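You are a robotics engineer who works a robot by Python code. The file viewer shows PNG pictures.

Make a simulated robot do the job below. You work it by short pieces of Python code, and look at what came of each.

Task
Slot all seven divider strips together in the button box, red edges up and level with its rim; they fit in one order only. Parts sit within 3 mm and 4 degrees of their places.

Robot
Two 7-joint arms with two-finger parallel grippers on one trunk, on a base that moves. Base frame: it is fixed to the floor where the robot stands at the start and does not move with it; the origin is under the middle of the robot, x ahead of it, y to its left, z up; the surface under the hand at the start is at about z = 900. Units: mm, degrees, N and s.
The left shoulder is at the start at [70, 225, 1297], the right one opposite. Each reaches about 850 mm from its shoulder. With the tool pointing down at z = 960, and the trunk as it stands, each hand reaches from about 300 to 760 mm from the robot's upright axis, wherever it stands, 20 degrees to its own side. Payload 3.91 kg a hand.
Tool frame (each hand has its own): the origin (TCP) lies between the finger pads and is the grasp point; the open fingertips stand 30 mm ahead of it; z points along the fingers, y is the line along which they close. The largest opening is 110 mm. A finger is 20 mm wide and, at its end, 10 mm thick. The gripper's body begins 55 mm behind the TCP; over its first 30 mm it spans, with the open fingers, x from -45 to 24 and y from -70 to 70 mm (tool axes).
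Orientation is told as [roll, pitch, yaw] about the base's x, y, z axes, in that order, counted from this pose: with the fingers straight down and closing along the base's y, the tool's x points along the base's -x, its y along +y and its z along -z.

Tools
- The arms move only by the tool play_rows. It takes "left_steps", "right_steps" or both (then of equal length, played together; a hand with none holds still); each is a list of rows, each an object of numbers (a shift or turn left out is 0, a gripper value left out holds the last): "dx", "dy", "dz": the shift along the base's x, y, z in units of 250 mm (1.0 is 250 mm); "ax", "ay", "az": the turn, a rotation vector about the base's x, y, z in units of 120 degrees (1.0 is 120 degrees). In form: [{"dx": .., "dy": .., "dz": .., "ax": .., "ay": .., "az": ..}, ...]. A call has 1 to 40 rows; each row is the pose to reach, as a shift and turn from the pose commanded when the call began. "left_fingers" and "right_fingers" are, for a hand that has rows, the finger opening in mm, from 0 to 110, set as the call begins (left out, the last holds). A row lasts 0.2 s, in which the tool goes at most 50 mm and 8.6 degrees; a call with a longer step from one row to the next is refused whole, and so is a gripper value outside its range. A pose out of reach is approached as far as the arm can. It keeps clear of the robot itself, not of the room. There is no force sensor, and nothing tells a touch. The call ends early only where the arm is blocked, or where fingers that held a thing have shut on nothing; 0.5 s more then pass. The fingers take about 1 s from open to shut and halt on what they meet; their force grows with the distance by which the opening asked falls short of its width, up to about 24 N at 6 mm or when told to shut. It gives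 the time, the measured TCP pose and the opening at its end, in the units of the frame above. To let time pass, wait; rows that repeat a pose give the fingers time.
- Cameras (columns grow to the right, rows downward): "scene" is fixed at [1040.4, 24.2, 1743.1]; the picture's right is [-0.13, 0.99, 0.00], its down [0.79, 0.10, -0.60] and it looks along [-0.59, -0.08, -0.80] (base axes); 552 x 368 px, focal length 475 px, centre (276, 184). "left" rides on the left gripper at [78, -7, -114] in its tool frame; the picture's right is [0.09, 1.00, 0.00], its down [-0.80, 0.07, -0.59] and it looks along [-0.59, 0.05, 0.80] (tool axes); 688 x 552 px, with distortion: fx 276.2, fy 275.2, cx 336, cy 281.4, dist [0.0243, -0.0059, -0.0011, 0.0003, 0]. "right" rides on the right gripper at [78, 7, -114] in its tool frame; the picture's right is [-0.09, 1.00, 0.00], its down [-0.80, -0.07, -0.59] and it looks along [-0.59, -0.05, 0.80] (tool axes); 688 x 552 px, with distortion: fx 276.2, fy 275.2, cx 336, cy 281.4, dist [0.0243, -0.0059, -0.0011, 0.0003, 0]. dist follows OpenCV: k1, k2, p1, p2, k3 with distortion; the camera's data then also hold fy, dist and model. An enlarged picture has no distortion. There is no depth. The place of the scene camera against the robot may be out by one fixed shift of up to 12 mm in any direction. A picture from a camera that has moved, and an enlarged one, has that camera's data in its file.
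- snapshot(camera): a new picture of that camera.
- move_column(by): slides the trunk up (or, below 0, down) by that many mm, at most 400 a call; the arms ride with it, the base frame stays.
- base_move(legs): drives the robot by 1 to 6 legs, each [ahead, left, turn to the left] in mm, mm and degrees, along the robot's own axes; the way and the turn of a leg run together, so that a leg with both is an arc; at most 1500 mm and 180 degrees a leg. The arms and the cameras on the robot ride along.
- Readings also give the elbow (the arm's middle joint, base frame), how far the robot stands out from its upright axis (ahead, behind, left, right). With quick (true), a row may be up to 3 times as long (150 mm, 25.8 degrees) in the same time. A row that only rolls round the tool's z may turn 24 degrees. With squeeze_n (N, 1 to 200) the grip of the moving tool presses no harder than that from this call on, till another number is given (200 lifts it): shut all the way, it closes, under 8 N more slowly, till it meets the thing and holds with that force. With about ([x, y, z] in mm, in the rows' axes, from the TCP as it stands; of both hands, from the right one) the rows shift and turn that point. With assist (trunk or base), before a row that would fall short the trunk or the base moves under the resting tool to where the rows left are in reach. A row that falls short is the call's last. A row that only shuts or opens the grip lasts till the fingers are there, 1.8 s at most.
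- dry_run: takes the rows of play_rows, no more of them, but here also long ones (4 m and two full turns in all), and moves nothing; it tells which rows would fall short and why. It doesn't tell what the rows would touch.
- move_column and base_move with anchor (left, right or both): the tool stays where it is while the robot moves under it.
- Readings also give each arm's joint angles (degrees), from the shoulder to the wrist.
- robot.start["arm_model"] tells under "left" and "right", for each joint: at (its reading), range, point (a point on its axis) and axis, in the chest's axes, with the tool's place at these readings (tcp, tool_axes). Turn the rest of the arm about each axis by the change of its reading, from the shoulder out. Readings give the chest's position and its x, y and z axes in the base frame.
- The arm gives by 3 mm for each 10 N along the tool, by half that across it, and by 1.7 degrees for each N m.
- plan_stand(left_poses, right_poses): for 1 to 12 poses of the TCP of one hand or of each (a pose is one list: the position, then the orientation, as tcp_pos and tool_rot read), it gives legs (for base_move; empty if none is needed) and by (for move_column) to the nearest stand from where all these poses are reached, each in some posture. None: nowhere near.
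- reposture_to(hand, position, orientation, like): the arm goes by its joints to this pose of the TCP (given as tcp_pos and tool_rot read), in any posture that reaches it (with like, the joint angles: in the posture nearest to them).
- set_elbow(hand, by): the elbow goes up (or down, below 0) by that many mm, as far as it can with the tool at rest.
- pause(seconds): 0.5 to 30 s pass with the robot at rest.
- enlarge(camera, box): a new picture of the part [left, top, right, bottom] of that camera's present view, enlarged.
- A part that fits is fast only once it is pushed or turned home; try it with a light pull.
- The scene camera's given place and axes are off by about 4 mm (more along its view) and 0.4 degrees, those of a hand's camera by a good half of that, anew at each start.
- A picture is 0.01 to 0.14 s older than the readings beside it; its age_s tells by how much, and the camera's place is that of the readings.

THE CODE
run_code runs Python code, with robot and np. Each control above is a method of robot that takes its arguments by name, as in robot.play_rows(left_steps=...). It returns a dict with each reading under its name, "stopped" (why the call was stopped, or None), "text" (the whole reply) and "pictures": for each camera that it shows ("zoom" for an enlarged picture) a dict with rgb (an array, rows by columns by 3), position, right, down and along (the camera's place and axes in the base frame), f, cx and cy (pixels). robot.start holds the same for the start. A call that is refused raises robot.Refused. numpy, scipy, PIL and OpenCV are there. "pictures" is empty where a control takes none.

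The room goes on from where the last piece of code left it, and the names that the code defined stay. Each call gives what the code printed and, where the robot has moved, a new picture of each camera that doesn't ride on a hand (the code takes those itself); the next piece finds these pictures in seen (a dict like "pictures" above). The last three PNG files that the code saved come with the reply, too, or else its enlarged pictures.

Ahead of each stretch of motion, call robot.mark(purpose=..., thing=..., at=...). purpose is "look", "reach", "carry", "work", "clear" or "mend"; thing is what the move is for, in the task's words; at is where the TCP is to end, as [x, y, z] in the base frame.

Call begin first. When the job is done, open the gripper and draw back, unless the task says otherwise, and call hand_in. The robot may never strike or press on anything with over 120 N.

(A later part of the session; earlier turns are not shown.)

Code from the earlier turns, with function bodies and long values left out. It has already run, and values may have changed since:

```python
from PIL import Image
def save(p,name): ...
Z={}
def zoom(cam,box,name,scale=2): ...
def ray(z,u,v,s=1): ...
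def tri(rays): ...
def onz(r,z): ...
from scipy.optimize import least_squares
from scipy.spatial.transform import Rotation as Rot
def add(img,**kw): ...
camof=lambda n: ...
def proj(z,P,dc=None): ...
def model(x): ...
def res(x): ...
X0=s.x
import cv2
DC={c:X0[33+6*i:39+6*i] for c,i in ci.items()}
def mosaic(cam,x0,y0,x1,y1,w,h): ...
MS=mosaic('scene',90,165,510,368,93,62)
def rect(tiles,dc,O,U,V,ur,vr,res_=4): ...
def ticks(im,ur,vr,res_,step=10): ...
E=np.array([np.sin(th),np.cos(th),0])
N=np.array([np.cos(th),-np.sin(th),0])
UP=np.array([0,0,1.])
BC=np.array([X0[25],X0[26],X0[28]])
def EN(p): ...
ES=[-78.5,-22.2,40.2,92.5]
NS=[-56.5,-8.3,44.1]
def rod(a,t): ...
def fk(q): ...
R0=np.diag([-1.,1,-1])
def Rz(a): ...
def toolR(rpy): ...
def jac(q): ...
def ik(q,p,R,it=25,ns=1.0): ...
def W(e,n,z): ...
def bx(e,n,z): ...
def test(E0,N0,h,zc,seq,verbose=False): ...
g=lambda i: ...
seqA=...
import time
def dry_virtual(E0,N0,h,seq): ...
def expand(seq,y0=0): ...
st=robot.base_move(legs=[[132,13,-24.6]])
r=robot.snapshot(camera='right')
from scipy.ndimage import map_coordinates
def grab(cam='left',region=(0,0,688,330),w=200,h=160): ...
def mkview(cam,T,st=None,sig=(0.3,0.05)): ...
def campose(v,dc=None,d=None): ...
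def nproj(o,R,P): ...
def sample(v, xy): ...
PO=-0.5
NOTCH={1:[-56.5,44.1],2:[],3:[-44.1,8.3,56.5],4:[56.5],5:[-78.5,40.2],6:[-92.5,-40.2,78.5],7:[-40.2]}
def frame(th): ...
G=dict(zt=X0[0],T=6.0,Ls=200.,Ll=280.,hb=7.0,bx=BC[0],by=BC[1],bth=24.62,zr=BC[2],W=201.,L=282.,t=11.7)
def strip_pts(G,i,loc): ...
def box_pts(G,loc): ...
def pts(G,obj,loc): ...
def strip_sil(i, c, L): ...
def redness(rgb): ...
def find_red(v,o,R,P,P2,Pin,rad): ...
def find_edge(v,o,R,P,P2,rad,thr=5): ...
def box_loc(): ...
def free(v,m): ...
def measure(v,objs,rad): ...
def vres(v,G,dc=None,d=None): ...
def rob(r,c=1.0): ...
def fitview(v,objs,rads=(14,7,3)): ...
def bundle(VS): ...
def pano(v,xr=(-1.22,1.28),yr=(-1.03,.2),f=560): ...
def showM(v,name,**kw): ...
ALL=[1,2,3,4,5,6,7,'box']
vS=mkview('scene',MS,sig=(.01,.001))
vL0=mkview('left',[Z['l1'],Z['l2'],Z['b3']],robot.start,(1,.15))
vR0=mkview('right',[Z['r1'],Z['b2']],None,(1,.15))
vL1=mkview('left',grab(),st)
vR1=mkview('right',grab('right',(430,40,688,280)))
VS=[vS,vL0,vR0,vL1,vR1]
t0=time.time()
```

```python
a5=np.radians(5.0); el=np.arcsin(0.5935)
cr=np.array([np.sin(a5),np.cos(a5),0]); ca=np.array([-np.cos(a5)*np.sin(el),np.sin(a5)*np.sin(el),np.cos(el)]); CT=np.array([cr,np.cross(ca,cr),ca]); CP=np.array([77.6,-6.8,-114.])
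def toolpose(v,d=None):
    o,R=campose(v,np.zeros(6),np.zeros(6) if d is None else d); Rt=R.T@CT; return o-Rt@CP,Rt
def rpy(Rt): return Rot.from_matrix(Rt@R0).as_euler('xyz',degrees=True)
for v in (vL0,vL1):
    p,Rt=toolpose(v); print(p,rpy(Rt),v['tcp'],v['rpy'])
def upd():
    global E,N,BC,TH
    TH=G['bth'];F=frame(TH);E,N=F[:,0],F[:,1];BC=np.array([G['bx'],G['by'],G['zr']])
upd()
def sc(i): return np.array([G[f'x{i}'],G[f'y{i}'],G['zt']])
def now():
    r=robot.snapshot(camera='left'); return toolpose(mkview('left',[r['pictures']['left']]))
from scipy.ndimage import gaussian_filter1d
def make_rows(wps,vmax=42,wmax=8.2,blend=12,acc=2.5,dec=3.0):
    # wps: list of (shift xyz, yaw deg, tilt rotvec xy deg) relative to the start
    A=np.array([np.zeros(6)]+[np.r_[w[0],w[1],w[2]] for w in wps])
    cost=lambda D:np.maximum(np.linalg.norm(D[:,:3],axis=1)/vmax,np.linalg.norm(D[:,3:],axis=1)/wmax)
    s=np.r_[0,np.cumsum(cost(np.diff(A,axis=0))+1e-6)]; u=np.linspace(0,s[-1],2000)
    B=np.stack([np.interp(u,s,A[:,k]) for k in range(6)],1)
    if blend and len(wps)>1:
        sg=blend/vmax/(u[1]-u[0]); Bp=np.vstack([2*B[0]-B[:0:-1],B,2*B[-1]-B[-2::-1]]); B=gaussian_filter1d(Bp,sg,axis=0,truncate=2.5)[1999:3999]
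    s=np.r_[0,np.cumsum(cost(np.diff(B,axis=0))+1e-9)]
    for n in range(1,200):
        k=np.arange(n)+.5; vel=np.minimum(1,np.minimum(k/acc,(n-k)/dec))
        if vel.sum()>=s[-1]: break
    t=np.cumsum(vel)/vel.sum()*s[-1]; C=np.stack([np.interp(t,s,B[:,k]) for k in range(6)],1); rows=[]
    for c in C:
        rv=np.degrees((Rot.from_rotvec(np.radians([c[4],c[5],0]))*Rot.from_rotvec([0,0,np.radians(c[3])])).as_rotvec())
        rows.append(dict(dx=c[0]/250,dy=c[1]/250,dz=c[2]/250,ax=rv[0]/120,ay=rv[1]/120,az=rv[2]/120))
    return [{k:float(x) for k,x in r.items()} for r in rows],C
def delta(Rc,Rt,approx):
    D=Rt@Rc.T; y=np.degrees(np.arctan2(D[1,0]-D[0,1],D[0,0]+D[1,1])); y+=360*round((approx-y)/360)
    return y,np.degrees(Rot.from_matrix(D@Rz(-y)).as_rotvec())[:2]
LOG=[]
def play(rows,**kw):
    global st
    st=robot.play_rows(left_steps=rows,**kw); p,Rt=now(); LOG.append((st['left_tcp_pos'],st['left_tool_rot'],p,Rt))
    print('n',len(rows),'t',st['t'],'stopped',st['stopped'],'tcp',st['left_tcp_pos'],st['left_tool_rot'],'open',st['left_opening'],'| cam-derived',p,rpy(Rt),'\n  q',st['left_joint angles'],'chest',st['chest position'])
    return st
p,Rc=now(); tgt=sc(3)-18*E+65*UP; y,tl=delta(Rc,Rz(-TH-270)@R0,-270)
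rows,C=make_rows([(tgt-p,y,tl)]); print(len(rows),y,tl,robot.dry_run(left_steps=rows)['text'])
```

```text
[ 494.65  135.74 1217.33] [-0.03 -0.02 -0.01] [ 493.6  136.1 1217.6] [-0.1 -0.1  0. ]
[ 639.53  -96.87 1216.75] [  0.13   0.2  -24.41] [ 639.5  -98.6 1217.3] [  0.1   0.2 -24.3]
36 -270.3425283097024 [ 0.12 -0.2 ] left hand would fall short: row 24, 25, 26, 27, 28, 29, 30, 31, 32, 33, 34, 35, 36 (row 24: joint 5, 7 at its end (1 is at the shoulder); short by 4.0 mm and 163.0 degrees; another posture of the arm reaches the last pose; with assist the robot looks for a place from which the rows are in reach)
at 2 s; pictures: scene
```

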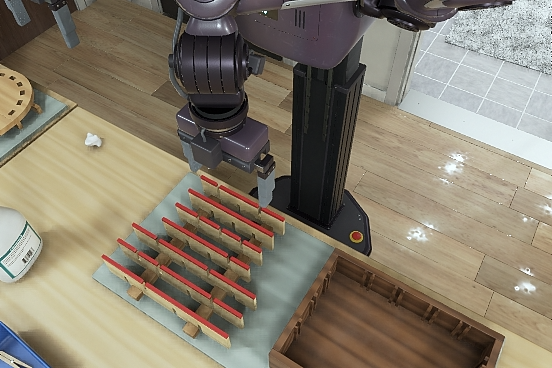

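```python
_mr=make_rows
def make_rows(wps,**kw):
    rows,C=_mr(wps,**kw)
    for r,c in zip(rows,C):
        rv=np.array([r['ax'],r['ay'],r['az']])*120
        if abs(c[3])>150 and rv[2]*c[3]<0:
            rv=rv*(1-360/np.linalg.norm(rv)); r['ax'],r['ay'],r['az']=[float(a) for a in rv/120]
    return rows,C
rows,C=make_rows([(tgt-p,y,tl)]); d=robot.dry_run(left_steps=rows)['text']; print(d)
if 'every row' in d:
    robot.mark(purpose='reach',thing='first divider strip',at=[float(a) for a in sc(3)-18*E-8*UP])
    play(rows,left_fingers=26)
    v=mkview('left',grab(),st); print(fitview(v,ALL[:7],(25,10,4,3))); VS.append(v); bundle(VS); upd(); showM(v,'m.png')
    zoom('scene',[140,110,320,290],'s5')
```

```text
every row is in reach
n 36 t 10.3 stopped None tcp [575.2, -165.2, 1036.1] [0.1, -0.2, 65.3] open 25.9 | cam-derived [ 575.1  -165.94 1035.29] [ 0.21 -0.27 65.21] 
  q [122.1, 10.9, -129.1, 101.1, -52.9, 25.0, -93.0] chest [134.9, -18.8, 1296.3]
(array([-1.57, -0.66, -1.27, -0.1 ,  0.04, -0.01]), 402, np.float64(0.1389403050213039))
scene [ 1.52  4.58  8.39 -0.1   0.26 -0.24] [1.4  1.54 1.84 0.07 0.09 0.1 ]
left [ 0.27 -1.7   0.85 -0.31  0.06  0.11] [0.42 1.1  1.43 0.05 0.08 0.1 ]
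right [-0.57  0.48 -4.75  0.24  0.17  0.11] [0.82 1.23 1.58 0.07 0.09 0.11]
0 scene [ 0.  0.  0. -0.  0. -0.] 902 0.06
1 left [ 0.07 -0.29 -0.12  0.01 -0.04 -0.03] 663 0.1
2 right [ 0.96 -0.2  -0.35 -0.02 -0.01 -0.06] 571 0.12
3 left [ 0.06 -0.11  0.2   0.01 -0.01  0.01] 934 0.14
4 right [-0.1   0.03 -0.02  0.01  0.01  0.01] 636 0.19
5 left [-0.06  0.1  -0.18 -0.02  0.02  0.  ] 402 0.12
{'zt': (968.94, 1.84), 'T': (6.18, 0.03), 'Ls': (198.82, 0.35), 'Ll': (278.95, 0.5), 'hb': (7.06, 0.06), 'bx': (771.83, 0.81), 'by': (163.86, 0.71), 'bth': (24.72, 0.12), 'zr': (980.86, 1.84), 'W': (201.13, 0.38), 'L': (281.65, 0.57), 't': (11.28, 0.05), 'x1': (509.78, 0.41), 'y1': (-118.2, 0.43), 'th1': (24.69, 0.12), 'x2': (546.2, 0.37), 'y2': (-134.95, 0.39), 'th2': (24.69, 0.12), 'x3': (582.61, 0.35), 'y3': (-151.69, 0.36), 'th3': (24.71, 0.12), 'x4': (619.02, 0.35), 'y4': (-168.43, 0.35), 'th4': (24.7, 0.12), 'x5': (655.43, 0.36), 'y5': (-185.18, 0.37), 'th5': (24.7, 0.12), 'x6': (691.84, 0.39), 'y6': (-201.95, 0.4), 'th6': (24.7, 0.12), 'x7': (728.24, 0.43), 'y7': (-218.66, 0.44), 'th7': (24.71, 0.12)}
s5 {'f': 971.8, 'cx': 370.0, 'cy': 151.3} (368, 552, 3)
at 10 s; pictures: scene, m.png, s5.png
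```

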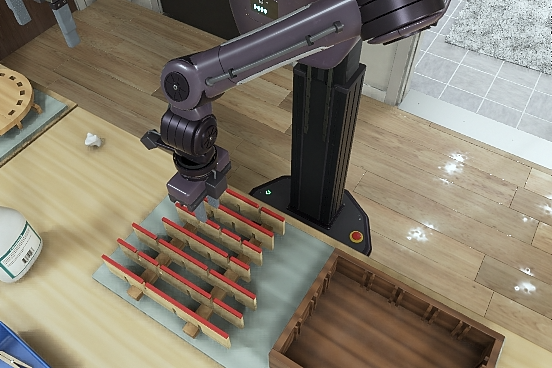

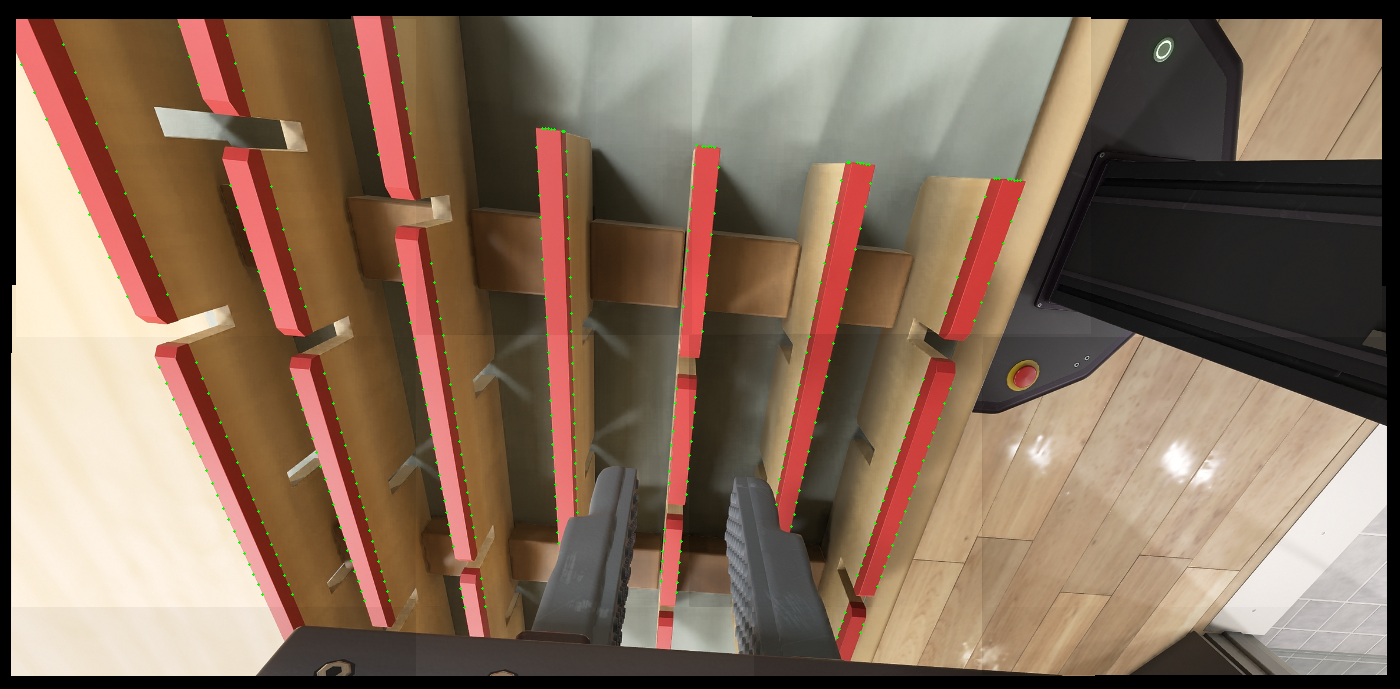

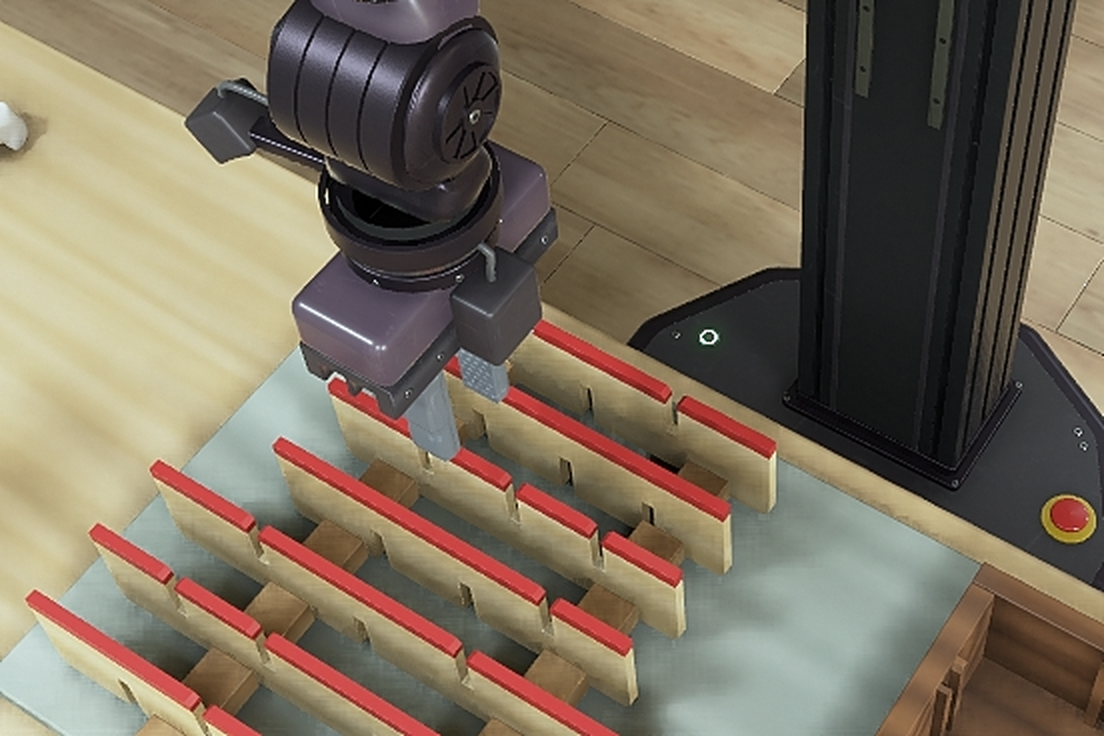

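```python
def rectv(v,O,U,V,ur,vr,res_=8,d=None):
    t=DC[v['cam']]+(v['d'] if d is None else d)
    T=[dict(z,cx=z['cx']+PO,cy=z['cy']+PO) for z in sorted(v['T'],key=lambda z:z['f'])]
    return ticks(rect(T,t,O,U,V,ur,vr,res_),ur,vr,res_)
p,Rt=toolpose(v)
im=rectv(v,p+10*Rt[:,0],Rt[:,1],Rt[:,2],(-50,50),(-50,45),10,np.zeros(6))
Image.fromarray(im).save('f.png')
print(Rt.T@(sc(3)-p), Rt.T@E)
```

```text
[-15.78  -1.09  66.42] [-1.  0.  0.]
at 10 s; pictures: f.png
```

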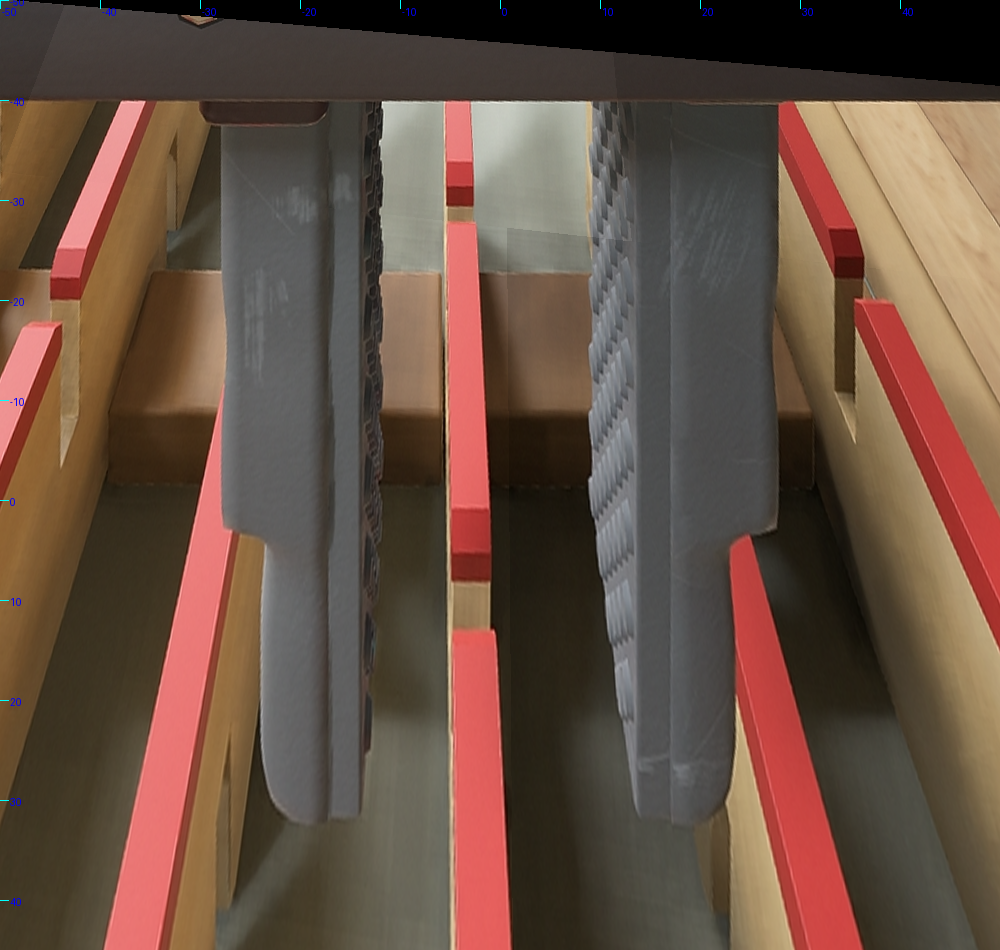

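```python
def goto(P,Rt,approx=0,via=(),fingers=None,dry=True,**kw):
    p,Rc=now(); y,tl=delta(Rc,Rt,approx)
    wps=[(np.array(q)-p,y*fr,tl*fr) for q,fr in via]+[(np.array(P)-p,y,tl)]
    rows,C=make_rows(wps,**kw)
    if dry:
        d=robot.dry_run(left_steps=rows)['text']
        if 'every row' not in d: raise RuntimeError(d)
    return play(rows,**({} if fingers is None else dict(left_fingers=fingers)))
def Ry(rel): return Rz(-TH+rel)@R0
goto(sc(3)-17.9*E-8*UP,Ry(-270),vmax=25)
v=mkview('left',grab(),st); print(fitview(v,ALL[:7],(14,6,3))); p,Rt=toolpose(v,v['d']); print(Rt.T@(sc(3)-p),np.degrees(Rt.T@N),np.degrees(Rt.T@E)); VS.append(v)
if abs((Rt.T@(sc(3)-p))[1])<1.2:
    play([dict(dz=0)],left_fingers=0)
    vg=mkview('left',grab(),st); print(fitview(vg,[1,2,4,5,6,7],(14,6,3))); showM(vg,'m.png')
```

```text
n 6 t 11.8 stopped None tcp [572.0, -168.6, 961.3] [0.1, 0.1, 65.3] open 25.9 | cam-derived [ 572.66 -169.06  961.22] [ 0.07  0.07 65.23] 
  q [109.9, 10.0, -129.3, 96.4, -52.5, 15.7, -95.6] chest [136.0, -19.1, 1297.2]
(array([-0.75,  0.66,  0.66,  0.05,  0.03, -0.09]), 223, np.float64(0.12483156641394252))
[-18.85  -0.99  -7.81] [ -0.14 -57.3   -0.1 ] [-57.3    0.14  -0.02]
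n 1 t 12.8 stopped None tcp [572.0, -168.4, 960.8] [-0.3, 0.1, 65.1] open 5.6 | cam-derived [ 573.78 -168.12  961.62] [-0.18 -0.03 65.15] 
  q [110.0, 10.1, -129.3, 96.8, -52.4, 15.1, -95.4] chest [136.3, -19.1, 1297.1]
(array([ 0.1 , -0.44,  0.89, -0.08,  0.08,  0.02]), 187, np.float64(0.12285969653890462))
at 13 s; pictures: scene, m.png
```

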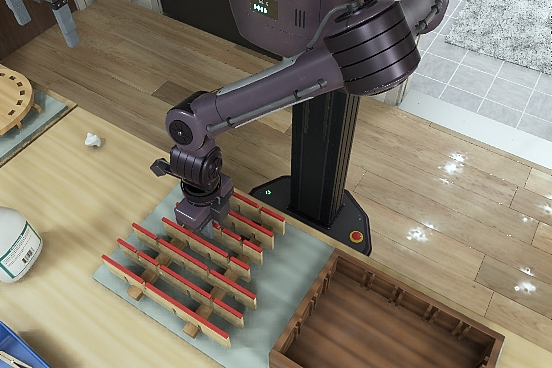

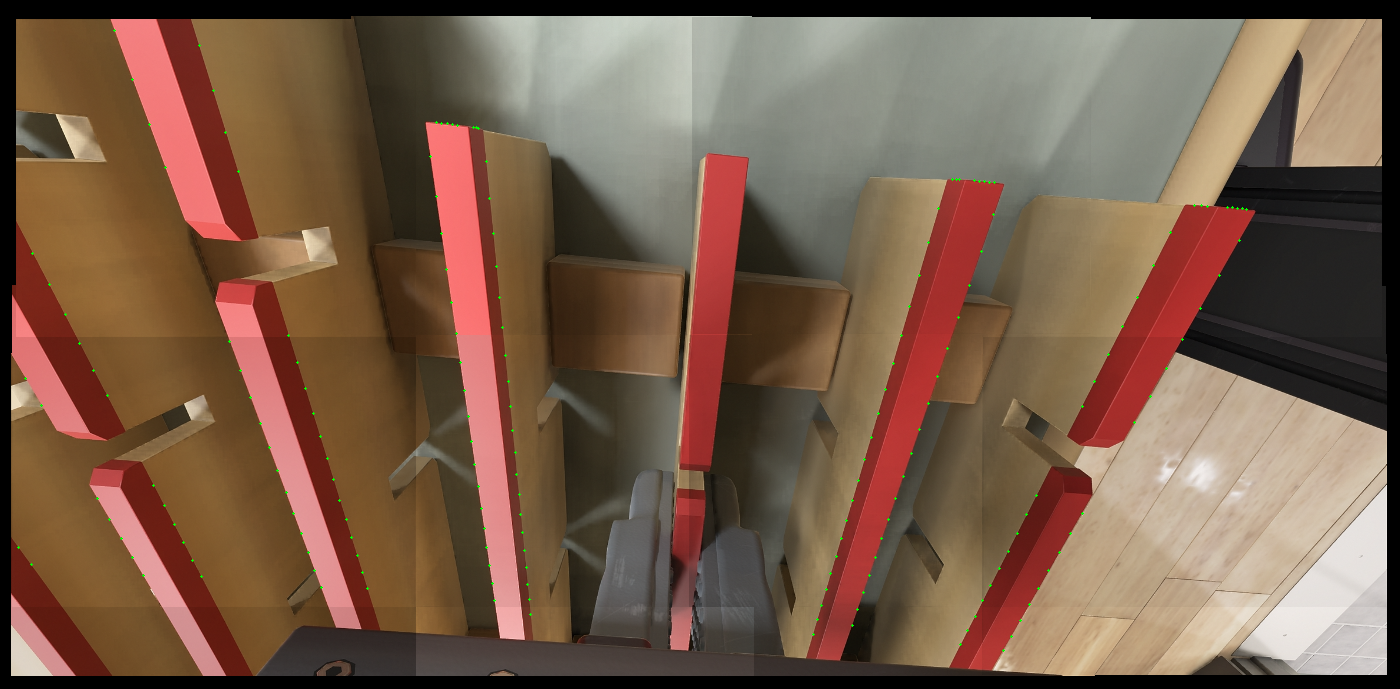

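```python
for v in VS[3:]: v['sig']=(0.5,0.1)
VS.append(vg); vg['sig']=(0.5,0.1)
bundle(VS); upd()
def fitview(v,objs,rads=(14,7,3)):
    for rad in rads:
        measure(v,objs,rad)
        s=least_squares(lambda d:np.r_[rob(vres(v,G,d=d),rad/4)/1.2,d/([3,3,3,.6,.6,.6] if rad>3 else [1,1,1,.2,.2,.2])],v['d']); v['d']=s.x
    r=vres(v,G); return v['d'],len(r),round(float(np.median(np.abs(r))),2)
def look(objs,rads=(14,6,3)):
    global V
    V=mkview('left',grab(),st,(0.5,0.1)); print('fit',fitview(V,objs,rads)); V['pose']=toolpose(V,V['d']); return V
HELD={}
def set_held(i,v):
    p,Rt=toolpose(v,v['d']); c=Rt.T@(sc(i)-p); F=Rt.T@frame(G[f'th{i}'])
    e=F[:,0].copy(); e[1]=0; e/=np.linalg.norm(e); n=np.array([0,np.sign(F[1,1]),0]); u=np.cross(e,n); u*=np.sign(u@F[:,2])
    print('strip in tool by rack pose',c); c[1]=0
    HELD.update(i=i,c0=c,F0=np.array([e,n,u]).T,v=v); fit_held(v)
def fit_held(v):
    i=HELD['i']; L=G['Ls'] if i<5 else G['Ll']; t=DC['left']; o=CP+CT.T@t[:3]; R=Rot.from_rotvec(np.radians(t[3:])).as_matrix()@CT
    def pose(x):
        D=Rot.from_rotvec(np.radians(x[3:])).as_matrix(); return D@HELD['c0']+x[:3],D@HELD['F0']
    def P(x,loc):
        c,F=pose(x); return c+(loc*[L/2,G['T']/2,G['hb']])@F.T
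    x=np.zeros(6)
    for rad in (20,4):
        c,F=pose(x); loc,dl,li=strip_sil(i,F.T@(o-c),200 if i<5 else 280)
        ok,m,n=find_red(v,o,R,P(x,loc),P(x,loc+dl),P(x,li),rad); ok&=free(v,m)
        f=lambda x:((nproj(o,R,P(x,loc[ok]))-m[ok])*n[ok]).sum(1)*950
        x=least_squares(lambda x:np.r_[rob(f(x),rad/4),x/[2,1,.05,.05,.05,1]],x).x
    HELD['c'],HELD['F']=pose(x); print('held',x,ok.sum(),round(float(np.median(np.abs(f(x)))),2),'c',HELD['c'])
set_held(3,vg); vg['pose']=toolpose(vg,vg['d']); V=vg
SLOT={3:(ES[1],0,lambda:-N),6:(0,NS[1],lambda:-E),1:(ES[3],0,lambda:N),5:(0,NS[2],lambda:E),4:(ES[0],0,lambda:-N),7:(0,NS[0],lambda:-E),2:(ES[2],0,lambda:-N)}
def target(h):
    # tool pose that puts the held strip's top h above the rim, over its groove
    e0,n0,d=SLOT[HELD['i']]; d=d(); Fw=np.array([d,np.cross(d,UP),UP]).T; Rt=Fw@HELD['F'].T
    return bx(e0,n0,h)-Rt@HELD['c'],Rt
def goto(P,Rt,approx=0,via=(),fingers=None,dry=True,**kw):
    p,Rc=V['pose']; y,tl=delta(Rc,Rt,approx)
    wps=[(np.array(q)-p,y*fr,tl*fr) for q,fr in via]+[(np.array(P)-p,y,tl)]
    rows,C=make_rows(wps,**kw)
    if dry:
        d=robot.dry_run(left_steps=rows)['text']
        if 'every row' not in d: raise RuntimeError(d)
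    if dry=='only': print(np.c_[C[:,:3]+p,C[:,3:]]); return
    V['pose']=None
    return play(rows,**({} if fingers is None else dict(left_fingers=fingers)))
P,Rt=target(70); p=V['pose'][0]; print(P,rpy(Rt),np.linalg.det(Rt))
goto(P,Rt,90,via=[(p+90*UP,0),(P+15*UP,1)],dry='only')
```

```text
scene [ 0.97  4.54  9.49 -0.11  0.26 -0.25] [1.45 1.57 1.87 0.08 0.1  0.1 ]
left [-0.19 -1.46  1.02 -0.32  0.09  0.08] [0.49 1.12 1.45 0.05 0.09 0.11]
right [-0.12  0.74 -4.35  0.22  0.17  0.09] [0.88 1.25 1.62 0.1  0.11 0.12]
0 scene [ 0.  0.  0. -0.  0. -0.] 902 0.06
1 left [-0.29 -0.22  0.06  0.01 -0.06 -0.01] 663 0.1
2 right [ 0.59 -0.06 -0.32 -0.    0.01 -0.04] 571 0.12
3 left [ 0.15 -0.17  0.25  0.02 -0.03  0.03] 934 0.15
4 right [-0.15  0.06 -0.04  0.03  0.01  0.03] 636 0.19
5 left [ 0.16  0.01 -0.63 -0.03 -0.    0.02] 402 0.11
6 left [-0.53  0.61  0.09  0.04  0.01 -0.06] 223 0.11
7 left [ 0.29 -0.5   0.3  -0.08  0.06  0.03] 187 0.12
{'zt': (969.57, 1.83), 'T': (6.17, 0.02), 'Ls': (198.44, 0.34), 'Ll': (278.44, 0.49), 'hb': (7.05, 0.04), 'bx': (771.67, 0.85), 'by': (162.89, 0.74), 'bth': (24.72, 0.12), 'zr': (981.45, 1.83), 'W': (200.76, 0.38), 'L': (281.1, 0.57), 't': (11.26, 0.05), 'x1': (510.07, 0.47), 'y1': (-118.61, 0.5), 'th1': (24.7, 0.12), 'x2': (546.43, 0.44), 'y2': (-135.31, 0.47), 'th2': (24.7, 0.12), 'x3': (582.77, 0.43), 'y3': (-152.02, 0.44), 'th3': (24.71, 0.12), 'x4': (619.09, 0.43), 'y4': (-168.77, 0.44), 'th4': (24.71, 0.12), 'x5': (655.44, 0.44), 'y5': (-185.47, 0.45), 'th5': (24.71, 0.12), 'x6': (691.78, 0.46), 'y6': (-202.22, 0.48), 'th6': (24.71, 0.12), 'x7': (728.11, 0.5), 'y7': (-218.91, 0.51), 'th7': (24.71, 0.12)}
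strip in tool by rack pose [-18.76  -1.54  -8.6 ]
held [-0.13 -0.72 -0.    0.    0.   -0.04] 35 0.35 c [-18.9   -0.71  -8.6 ]
[ 779.25  134.17 1042.86] [  0.     0.04 155.23] 1.0000000000000002
[[ 573.52 -168.42  969.24    0.      0.      0.  ]
 [ 573.52 -168.42  994.04    0.      0.      0.  ]
 [ 573.73 -168.11 1035.36    0.1    -0.      0.  ]
 [ 588.69 -146.1  1051.48    6.65   -0.02    0.01]
 [ 607.12 -119.   1052.1    14.71   -0.04    0.02]
 [ 625.55  -91.89 1052.71   22.78   -0.06    0.03]
 [ 643.98  -64.79 1053.33   30.85   -0.08    0.04]
 [ 662.41  -37.68 1053.95   38.92   -0.1     0.05]
 [ 680.84  -10.58 1054.56   46.99   -0.12    0.06]
 [ 699.27   16.53 1055.18   55.06   -0.14    0.06]
 [ 717.7    43.63 1055.8    63.13   -0.16    0.07]
 [ 736.12   70.74 1056.41   71.2    -0.18    0.08]
 [ 754.55   97.85 1057.03   79.27   -0.2     0.09]
 [ 769.91  120.43 1057.42   86.     -0.22    0.1 ]
 [ 778.29  132.76 1049.53   89.67   -0.23    0.11]
 [ 779.25  134.17 1042.86   90.09   -0.23    0.11]]
at 13 s; pictures: scene
```

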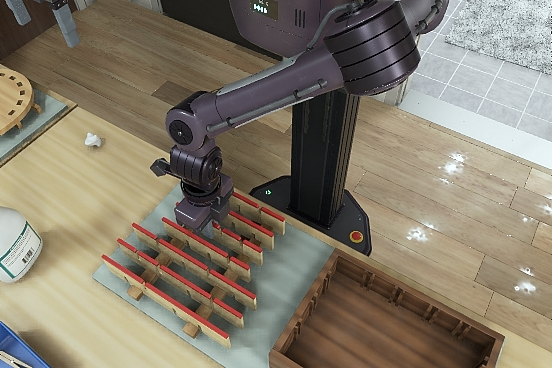

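```python
fl=lambda a:[float(x) for x in a]
robot.mark(purpose='carry',thing='first divider strip',at=fl(target(0)[0]))
goto(P,Rt,90,via=[(p+95*UP,0),(P+15*UP,1)])
look(['box'],(20,8,3)); fit_held(V)
def report():
    p,Rt=V['pose']; c=p+Rt@HELD['c']; F=Rt@HELD['F']; e0,n0,d=SLOT[HELD['i']]; L=G['Ls'] if HELD['i']<5 else G['Ll']; FB=frame(TH); d=d()
    for s in(-1,1): print('end',s,'err top(e,n,z)',FB.T@(c+s*L/2*F[:,0]-bx(e0,n0,0)-s*L/2*d),'bottom',FB.T@(c+s*L/2*F[:,0]-60*F[:,2]-bx(e0,n0,0)-s*L/2*d))
report(); showM(V,'m.png'); zoom('scene',[265,208,505,368],'b4')
```

```text
n 16 t 17.1 stopped None tcp [778.4, 133.9, 1042.3] [-0.4, 0.2, 155.2] open 5.6 | cam-derived [ 779.59  133.92 1041.53] [ -0.39   0.02 155.16] 
  q [119.4, 52.4, -134.4, 82.2, -71.9, 19.6, -64.3] chest [136.9, -17.0, 1297.3]
fit (array([ 2.16,  0.27,  0.16, -0.02,  0.16,  0.16]), 225, 0.35)
held [-0.08 -0.7  -0.    0.    0.    0.07] 36 0.4 c [-18.85  -0.72  -8.6 ]
end -1 err top(e,n,z) [-2.19  0.35 68.64] bottom [-1.54  0.33  8.65]
end 1 err top(e,n,z) [-1.67  0.35 68.7 ] bottom [-1.02  0.33  8.71]
b4 {'f': 1093.3, 'cx': 25.3, 'cy': -55.2} (368, 552, 3)
at 17 s; pictures: scene, m.png, b4.png
```

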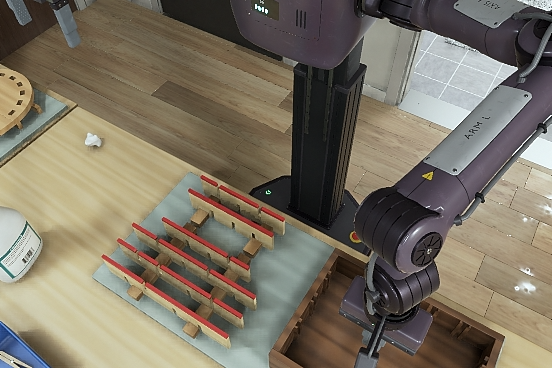

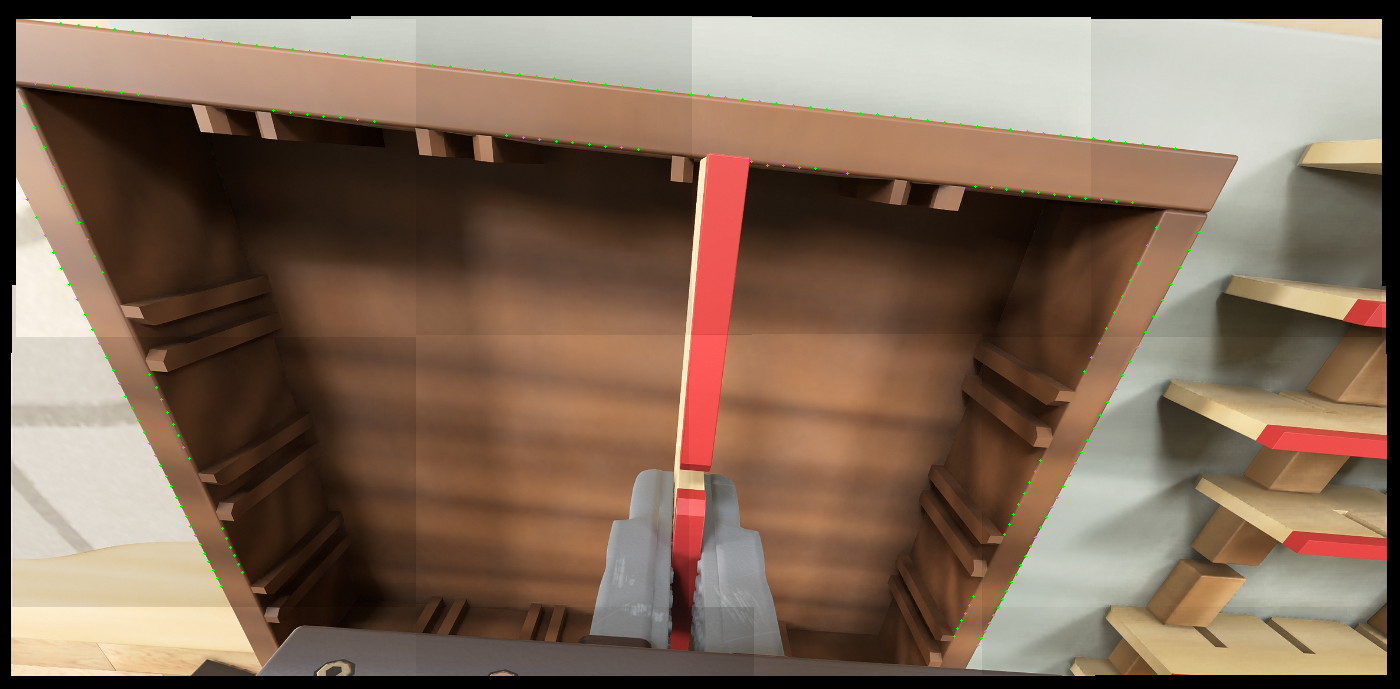

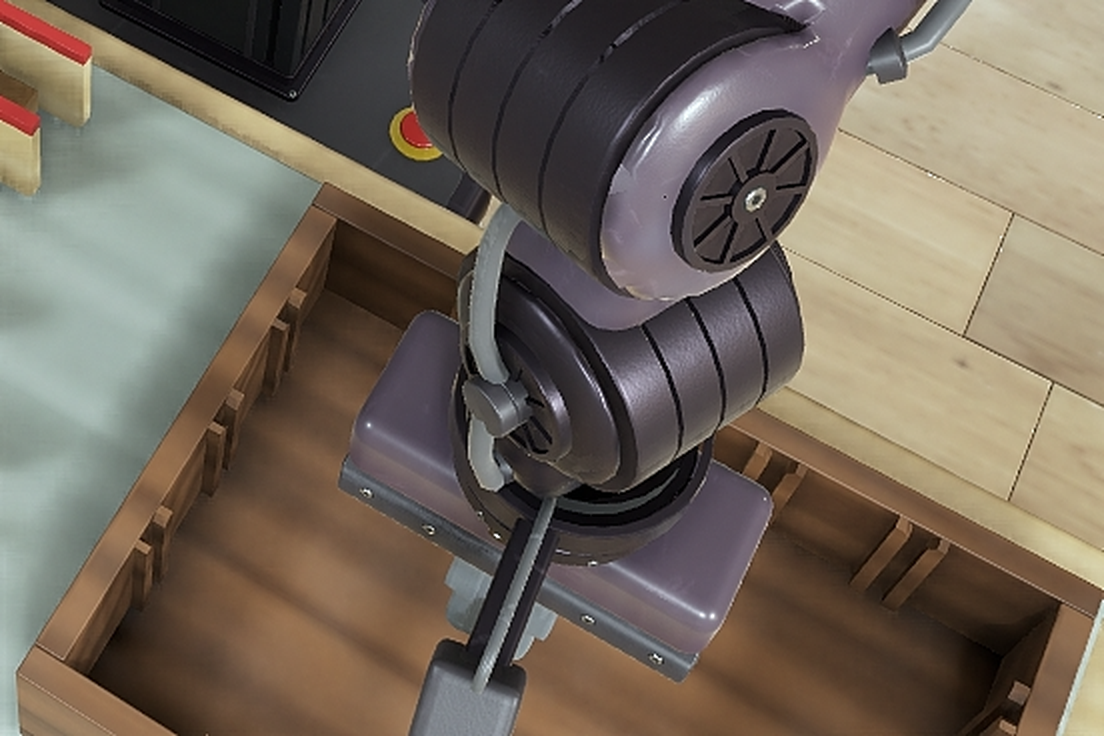

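```python
print(fitview(V,['box',1,2,4,5,6,7],(6,3)))
VS.append(V); bundle(VS); upd()
for v in VS: 
    objs=[m[0] for m in v['M']]; measure(v,objs,3)
bundle(VS); upd()
set_held(3,vg); fit_held(V); V['pose']=toolpose(V,V['d']); report()
def rimview(v,name,ur=(-160,160),vr=(-115,115),res_=4.5):
    im=rectv(v,BC,E,N,ur,vr,res_); im=(255*(im/255.)**.75).astype(np.uint8)
    tp=lambda e,n:(int(round((e-ur[0])*res_)),int(round((n-vr[0])*res_)))
    for e in ES:
        for s in(-1,1):
            for w in(-9.1,9.1): cv2.line(im,tp(e+w,s*101),tp(e+w,s*106),(0,255,0),1)
    for n in NS:
        for s in(-1,1):
            for w in(-9.1,9.1): cv2.line(im,tp(s*141,n+w),tp(s*146,n+w),(0,255,0),1)
    Image.fromarray(im).save(name)
rimview(V,'o.png'); rimview(V,'o2.png',(-100,110),(80,115),7)
```

```text
(array([ 0.88,  0.22, -0.06,  0.01, -0.04,  0.03]), 282, 0.48)
scene [ 1.38  4.68  8.87 -0.11  0.27 -0.24] [1.11 1.52 1.72 0.07 0.07 0.08]
left [-0.03 -1.49  1.06 -0.31  0.07  0.09] [0.41 1.1  1.44 0.05 0.07 0.08]
right [-0.25  0.69 -4.53  0.22  0.16  0.1 ] [0.81 1.22 1.58 0.1  0.1  0.11]
0 scene [ 0.  0.  0. -0.  0. -0.] 902 0.06
1 left [-0.04 -0.28 -0.16  0.01 -0.05 -0.01] 663 0.11
2 right [ 0.73 -0.1  -0.34 -0.01  0.01 -0.04] 571 0.14
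3 left [ 0.12 -0.23  0.06  0.03 -0.04  0.02] 934 0.16
4 right [-0.2   0.07 -0.04  0.03  0.01  0.03] 636 0.19
5 left [ 0.08  0.03 -0.53 -0.04  0.01  0.02] 402 0.12
6 left [-0.62  0.59  0.24  0.04  0.02 -0.07] 223 0.11
7 left [ 0.21 -0.52  0.46 -0.08  0.06  0.03] 187 0.12
8 left [ 0.22  0.11 -0.16  0.   -0.02  0.01] 282 0.17
{'zt': (969.27, 1.81), 'T': (6.17, 0.02), 'Ls': (198.64, 0.28), 'Ll': (278.7, 0.41), 'hb': (7.06, 0.04), 'bx': (771.87, 0.46), 'by': (163.39, 0.49), 'bth': (24.7, 0.09), 'zr': (981.17, 1.81), 'W': (200.8, 0.31), 'L': (281.14, 0.47), 't': (11.44, 0.03), 'x1': (509.98, 0.35), 'y1': (-118.4, 0.38), 'th1': (24.69, 0.09), 'x2': (546.37, 0.35), 'y2': (-135.11, 0.37), 'th2': (24.69, 0.09), 'x3': (582.75, 0.35), 'y3': (-151.83, 0.37), 'th3': (24.7, 0.09), 'x4': (619.11, 0.37), 'y4': (-168.59, 0.38), 'th4': (24.71, 0.09), 'x5': (655.49, 0.39), 'y5': (-185.32, 0.41), 'th5': (24.7, 0.09), 'x6': (691.87, 0.43), 'y6': (-202.06, 0.44), 'th6': (24.69, 0.09), 'x7': (728.24, 0.47), 'y7': (-218.77, 0.47), 'th7': (24.71, 0.09)}
scene [ 1.3   4.7   8.9  -0.11  0.26 -0.24] [1.11 1.53 1.72 0.07 0.07 0.08]
left [-0.03 -1.5   1.08 -0.32  0.07  0.08] [0.41 1.1  1.44 0.05 0.07 0.08]
right [-0.23  0.71 -4.53  0.21  0.17  0.1 ] [0.81 1.22 1.58 0.1  0.1  0.11]
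0 scene [ 0.  0.  0. -0.  0. -0.] 900 0.05
1 left [-0.03 -0.29 -0.15  0.02 -0.05 -0.01] 663 0.09
2 right [ 0.76 -0.08 -0.36 -0.01  0.01 -0.04] 572 0.15
3 left [ 0.12 -0.23  0.07  0.03 -0.03  0.02] 929 0.15
4 right [-0.21  0.06 -0.04  0.03  0.01  0.03] 637 0.18
5 left [ 0.08  0.03 -0.53 -0.03  0.01  0.02] 402 0.11
6 left [-0.62  0.59  0.24  0.04  0.02 -0.07] 223 0.11
7 left [ 0.21 -0.53  0.45 -0.08  0.06  0.03] 187 0.12
8 left [ 0.22  0.11 -0.16 -0.   -0.03  0.01] 258 0.16
{'zt': (969.26, 1.81), 'T': (6.17, 0.02), 'Ls': (198.63, 0.28), 'Ll': (278.69, 0.41), 'hb': (7.06, 0.04), 'bx': (771.87, 0.46), 'by': (163.36, 0.49), 'bth': (24.7, 0.09), 'zr': (981.14, 1.81), 'W': (200.82, 0.31), 'L': (281.13, 0.48), 't': (11.44, 0.03), 'x1': (509.98, 0.35), 'y1': (-118.41, 0.38), 'th1': (24.7, 0.09), 'x2': (546.37, 0.35), 'y2': (-135.12, 0.37), 'th2': (24.69, 0.09), 'x3': (582.74, 0.35), 'y3': (-151.85, 0.37), 'th3': (24.71, 0.09), 'x4': (619.11, 0.37), 'y4': (-168.6, 0.38), 'th4': (24.71, 0.09), 'x5': (655.48, 0.39), 'y5': (-185.33, 0.41), 'th5': (24.7, 0.09), 'x6': (691.86, 0.43), 'y6': (-202.07, 0.43), 'th6': (24.7, 0.09), 'x7': (728.23, 0.47), 'y7': (-218.78, 0.47), 'th7': (24.71, 0.09)}
strip in tool by rack pose [-18.84  -1.35  -8.43]
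held [-0.13 -0.54 -0.    0.   -0.   -0.06] 35 0.33 c [-18.97  -0.52  -8.43]
held [-0.08 -0.53 -0.    0.    0.    0.08] 36 0.42 c [-18.92  -0.56  -8.43]
end -1 err top(e,n,z) [-1.4   0.43 68.98] bottom [-1.    0.42  8.98]
end 1 err top(e,n,z) [-0.72  0.43 69.02] bottom [-0.32  0.42  9.02]
at 17 s; pictures: o.png, o2.png
```

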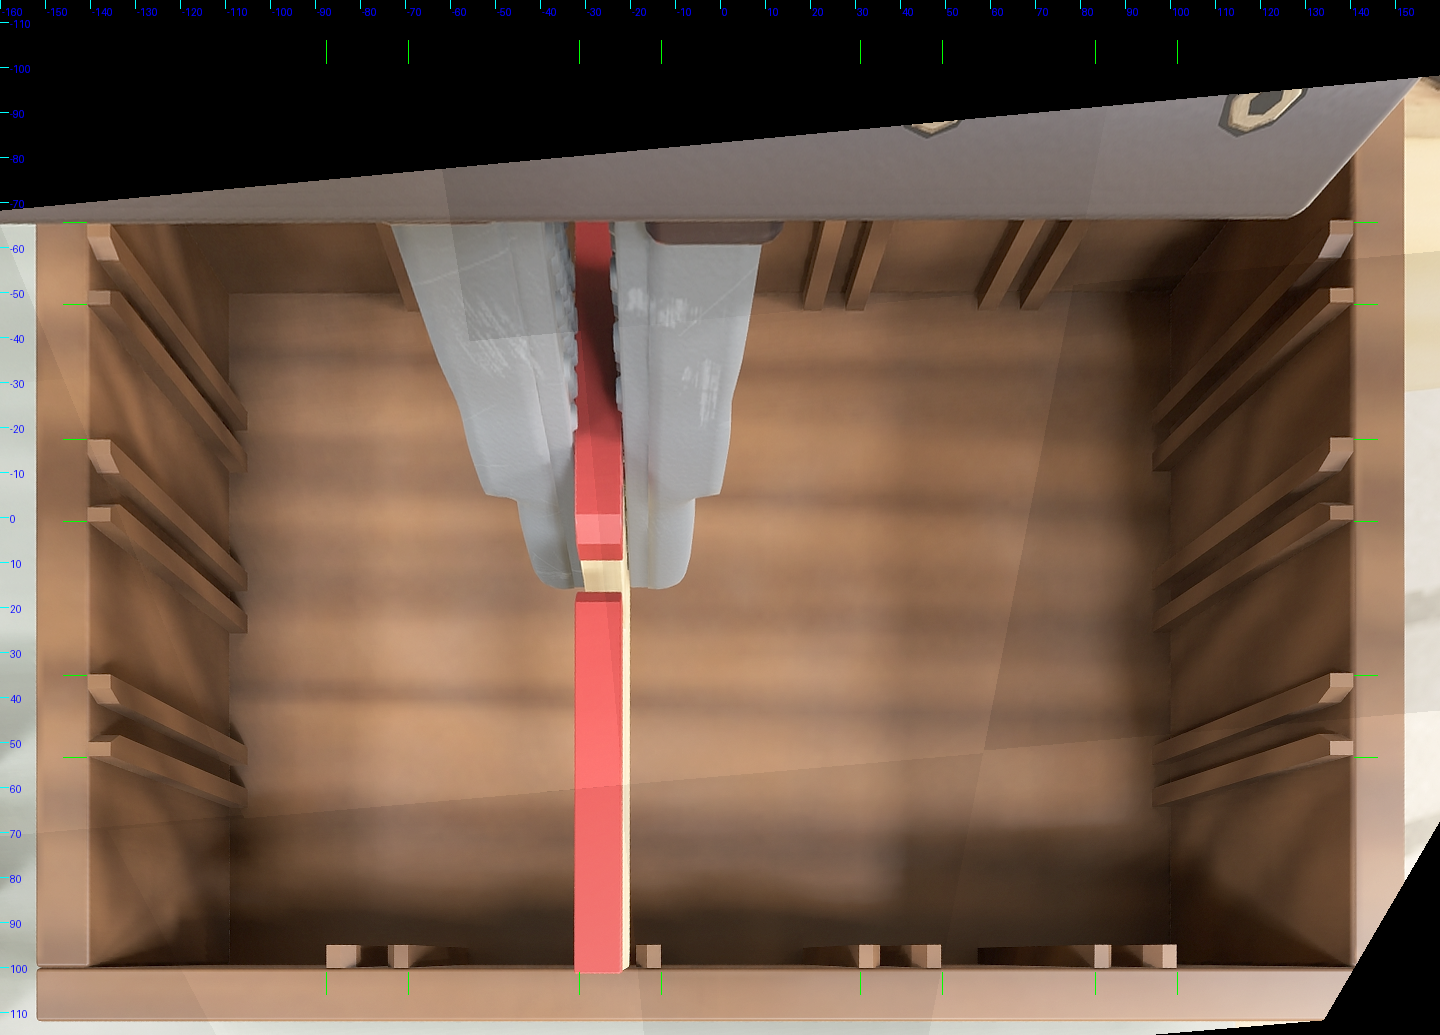

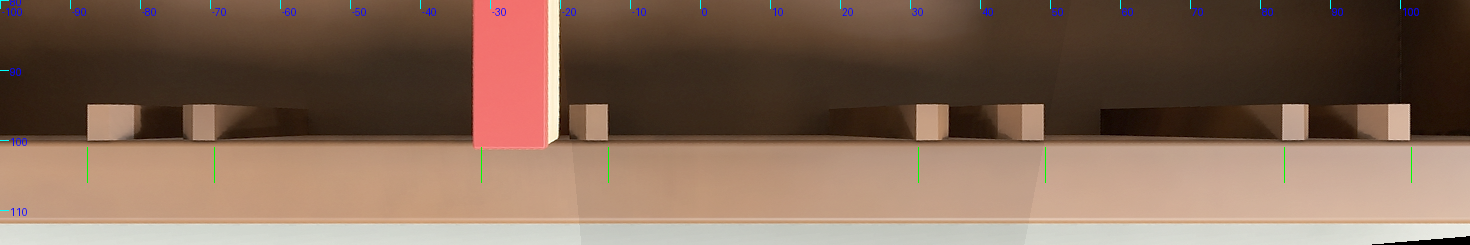

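```python
P,Rt=target(48)
goto(P,Rt,via=[(target(64)[0],1)],vmax=7,blend=1,acc=1.5,dec=1.5)
look(['box'],(14,6,3)); fit_held(V); report(); showM(V,'m.png')
```

```text
n 5 t 18.5 stopped None tcp [779.3, 136.0, 1021.0] [0.2, 0.5, 155.5] open 5.6 | cam-derived [ 779.49  134.61 1020.98] [  0.25   0.26 155.58] 
  q [115.1, 53.6, -131.7, 81.4, -70.7, 17.5, -64.5] chest [136.8, -16.9, 1297.3]
fit (array([ 0.62, -0.31,  0.22, -0.08,  0.17,  0.26]), 178, 0.18)
held [-0.07 -0.54 -0.    0.    0.    0.22] 36 0.43 c [-18.91  -0.61  -8.43]
end -1 err top(e,n,z) [-0.11  0.26 48.17] bottom [ -0.05   0.55 -11.82]
end 1 err top(e,n,z) [-0.72  0.27 47.24] bottom [ -0.67   0.55 -12.76]
at 18 s; pictures: scene, m.png
```

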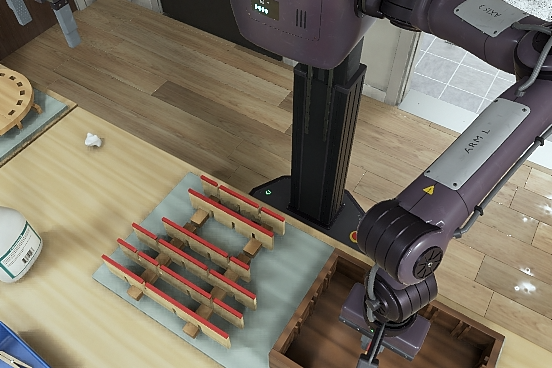

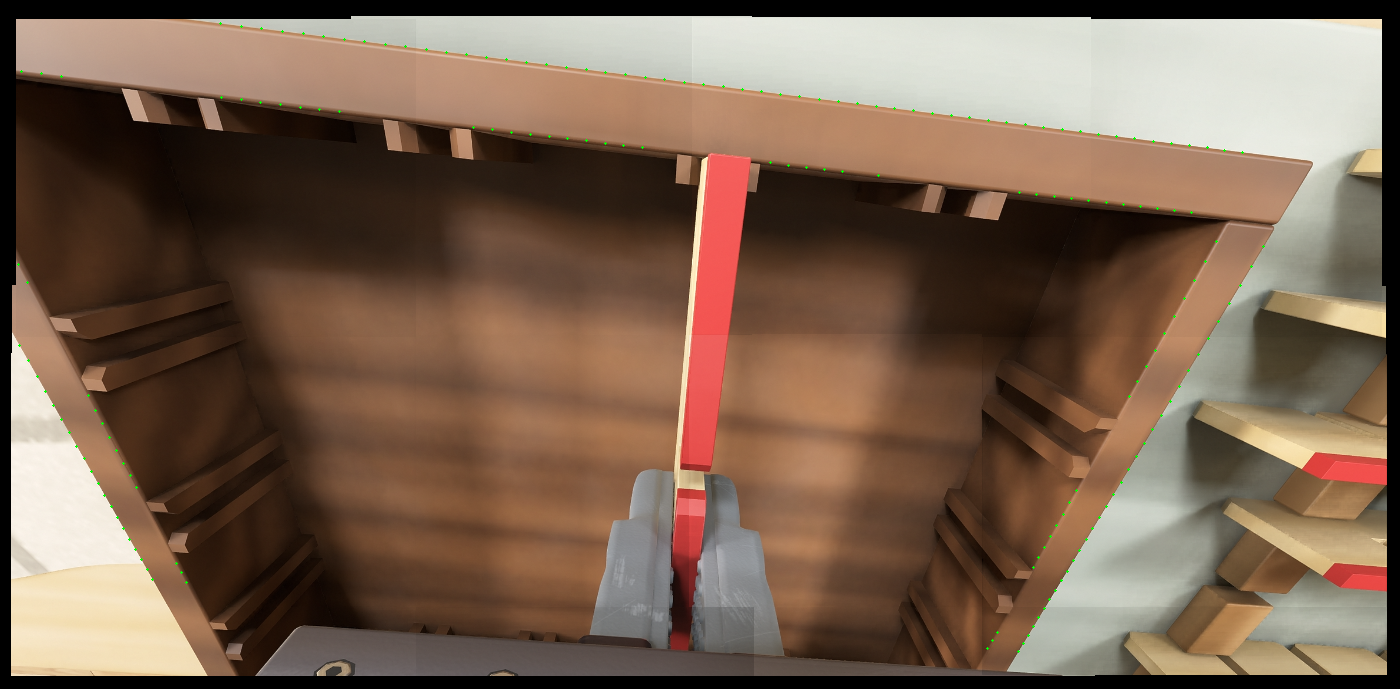

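```python
VS.append(V)
P,Rt=target(-1)
goto(P,Rt,vmax=11,acc=1.5,dec=2.5)
look(['box'],(14,6,3)); fit_held(V); report(); showM(V,'m.png')
```

```text
n 7 t 20.1 stopped None tcp [778.1, 133.9, 973.1] [0.4, 0.1, 155.6] open 5.6 | cam-derived [780.54 135.68 973.1 ] [  0.47   0.12 155.63] 
  q [106.4, 53.5, -128.0, 78.7, -67.1, 14.5, -65.2] chest [136.5, -16.9, 1297.2]
fit (array([ 1.1 , -0.01,  0.06,  0.03,  0.05, -0.05]), 93, 0.09)
held [ 0.4  -0.48 -0.    0.01  0.    0.22] 34 0.52 c [-18.43  -0.55  -8.43]
end -1 err top(e,n,z) [0.28 0.99 0.44] bottom [ -0.2    1.04 -59.56]
end 1 err top(e,n,z) [0.17 0.99 0.27] bottom [ -0.31   1.04 -59.73]
at 20 s; pictures: scene, m.png
```

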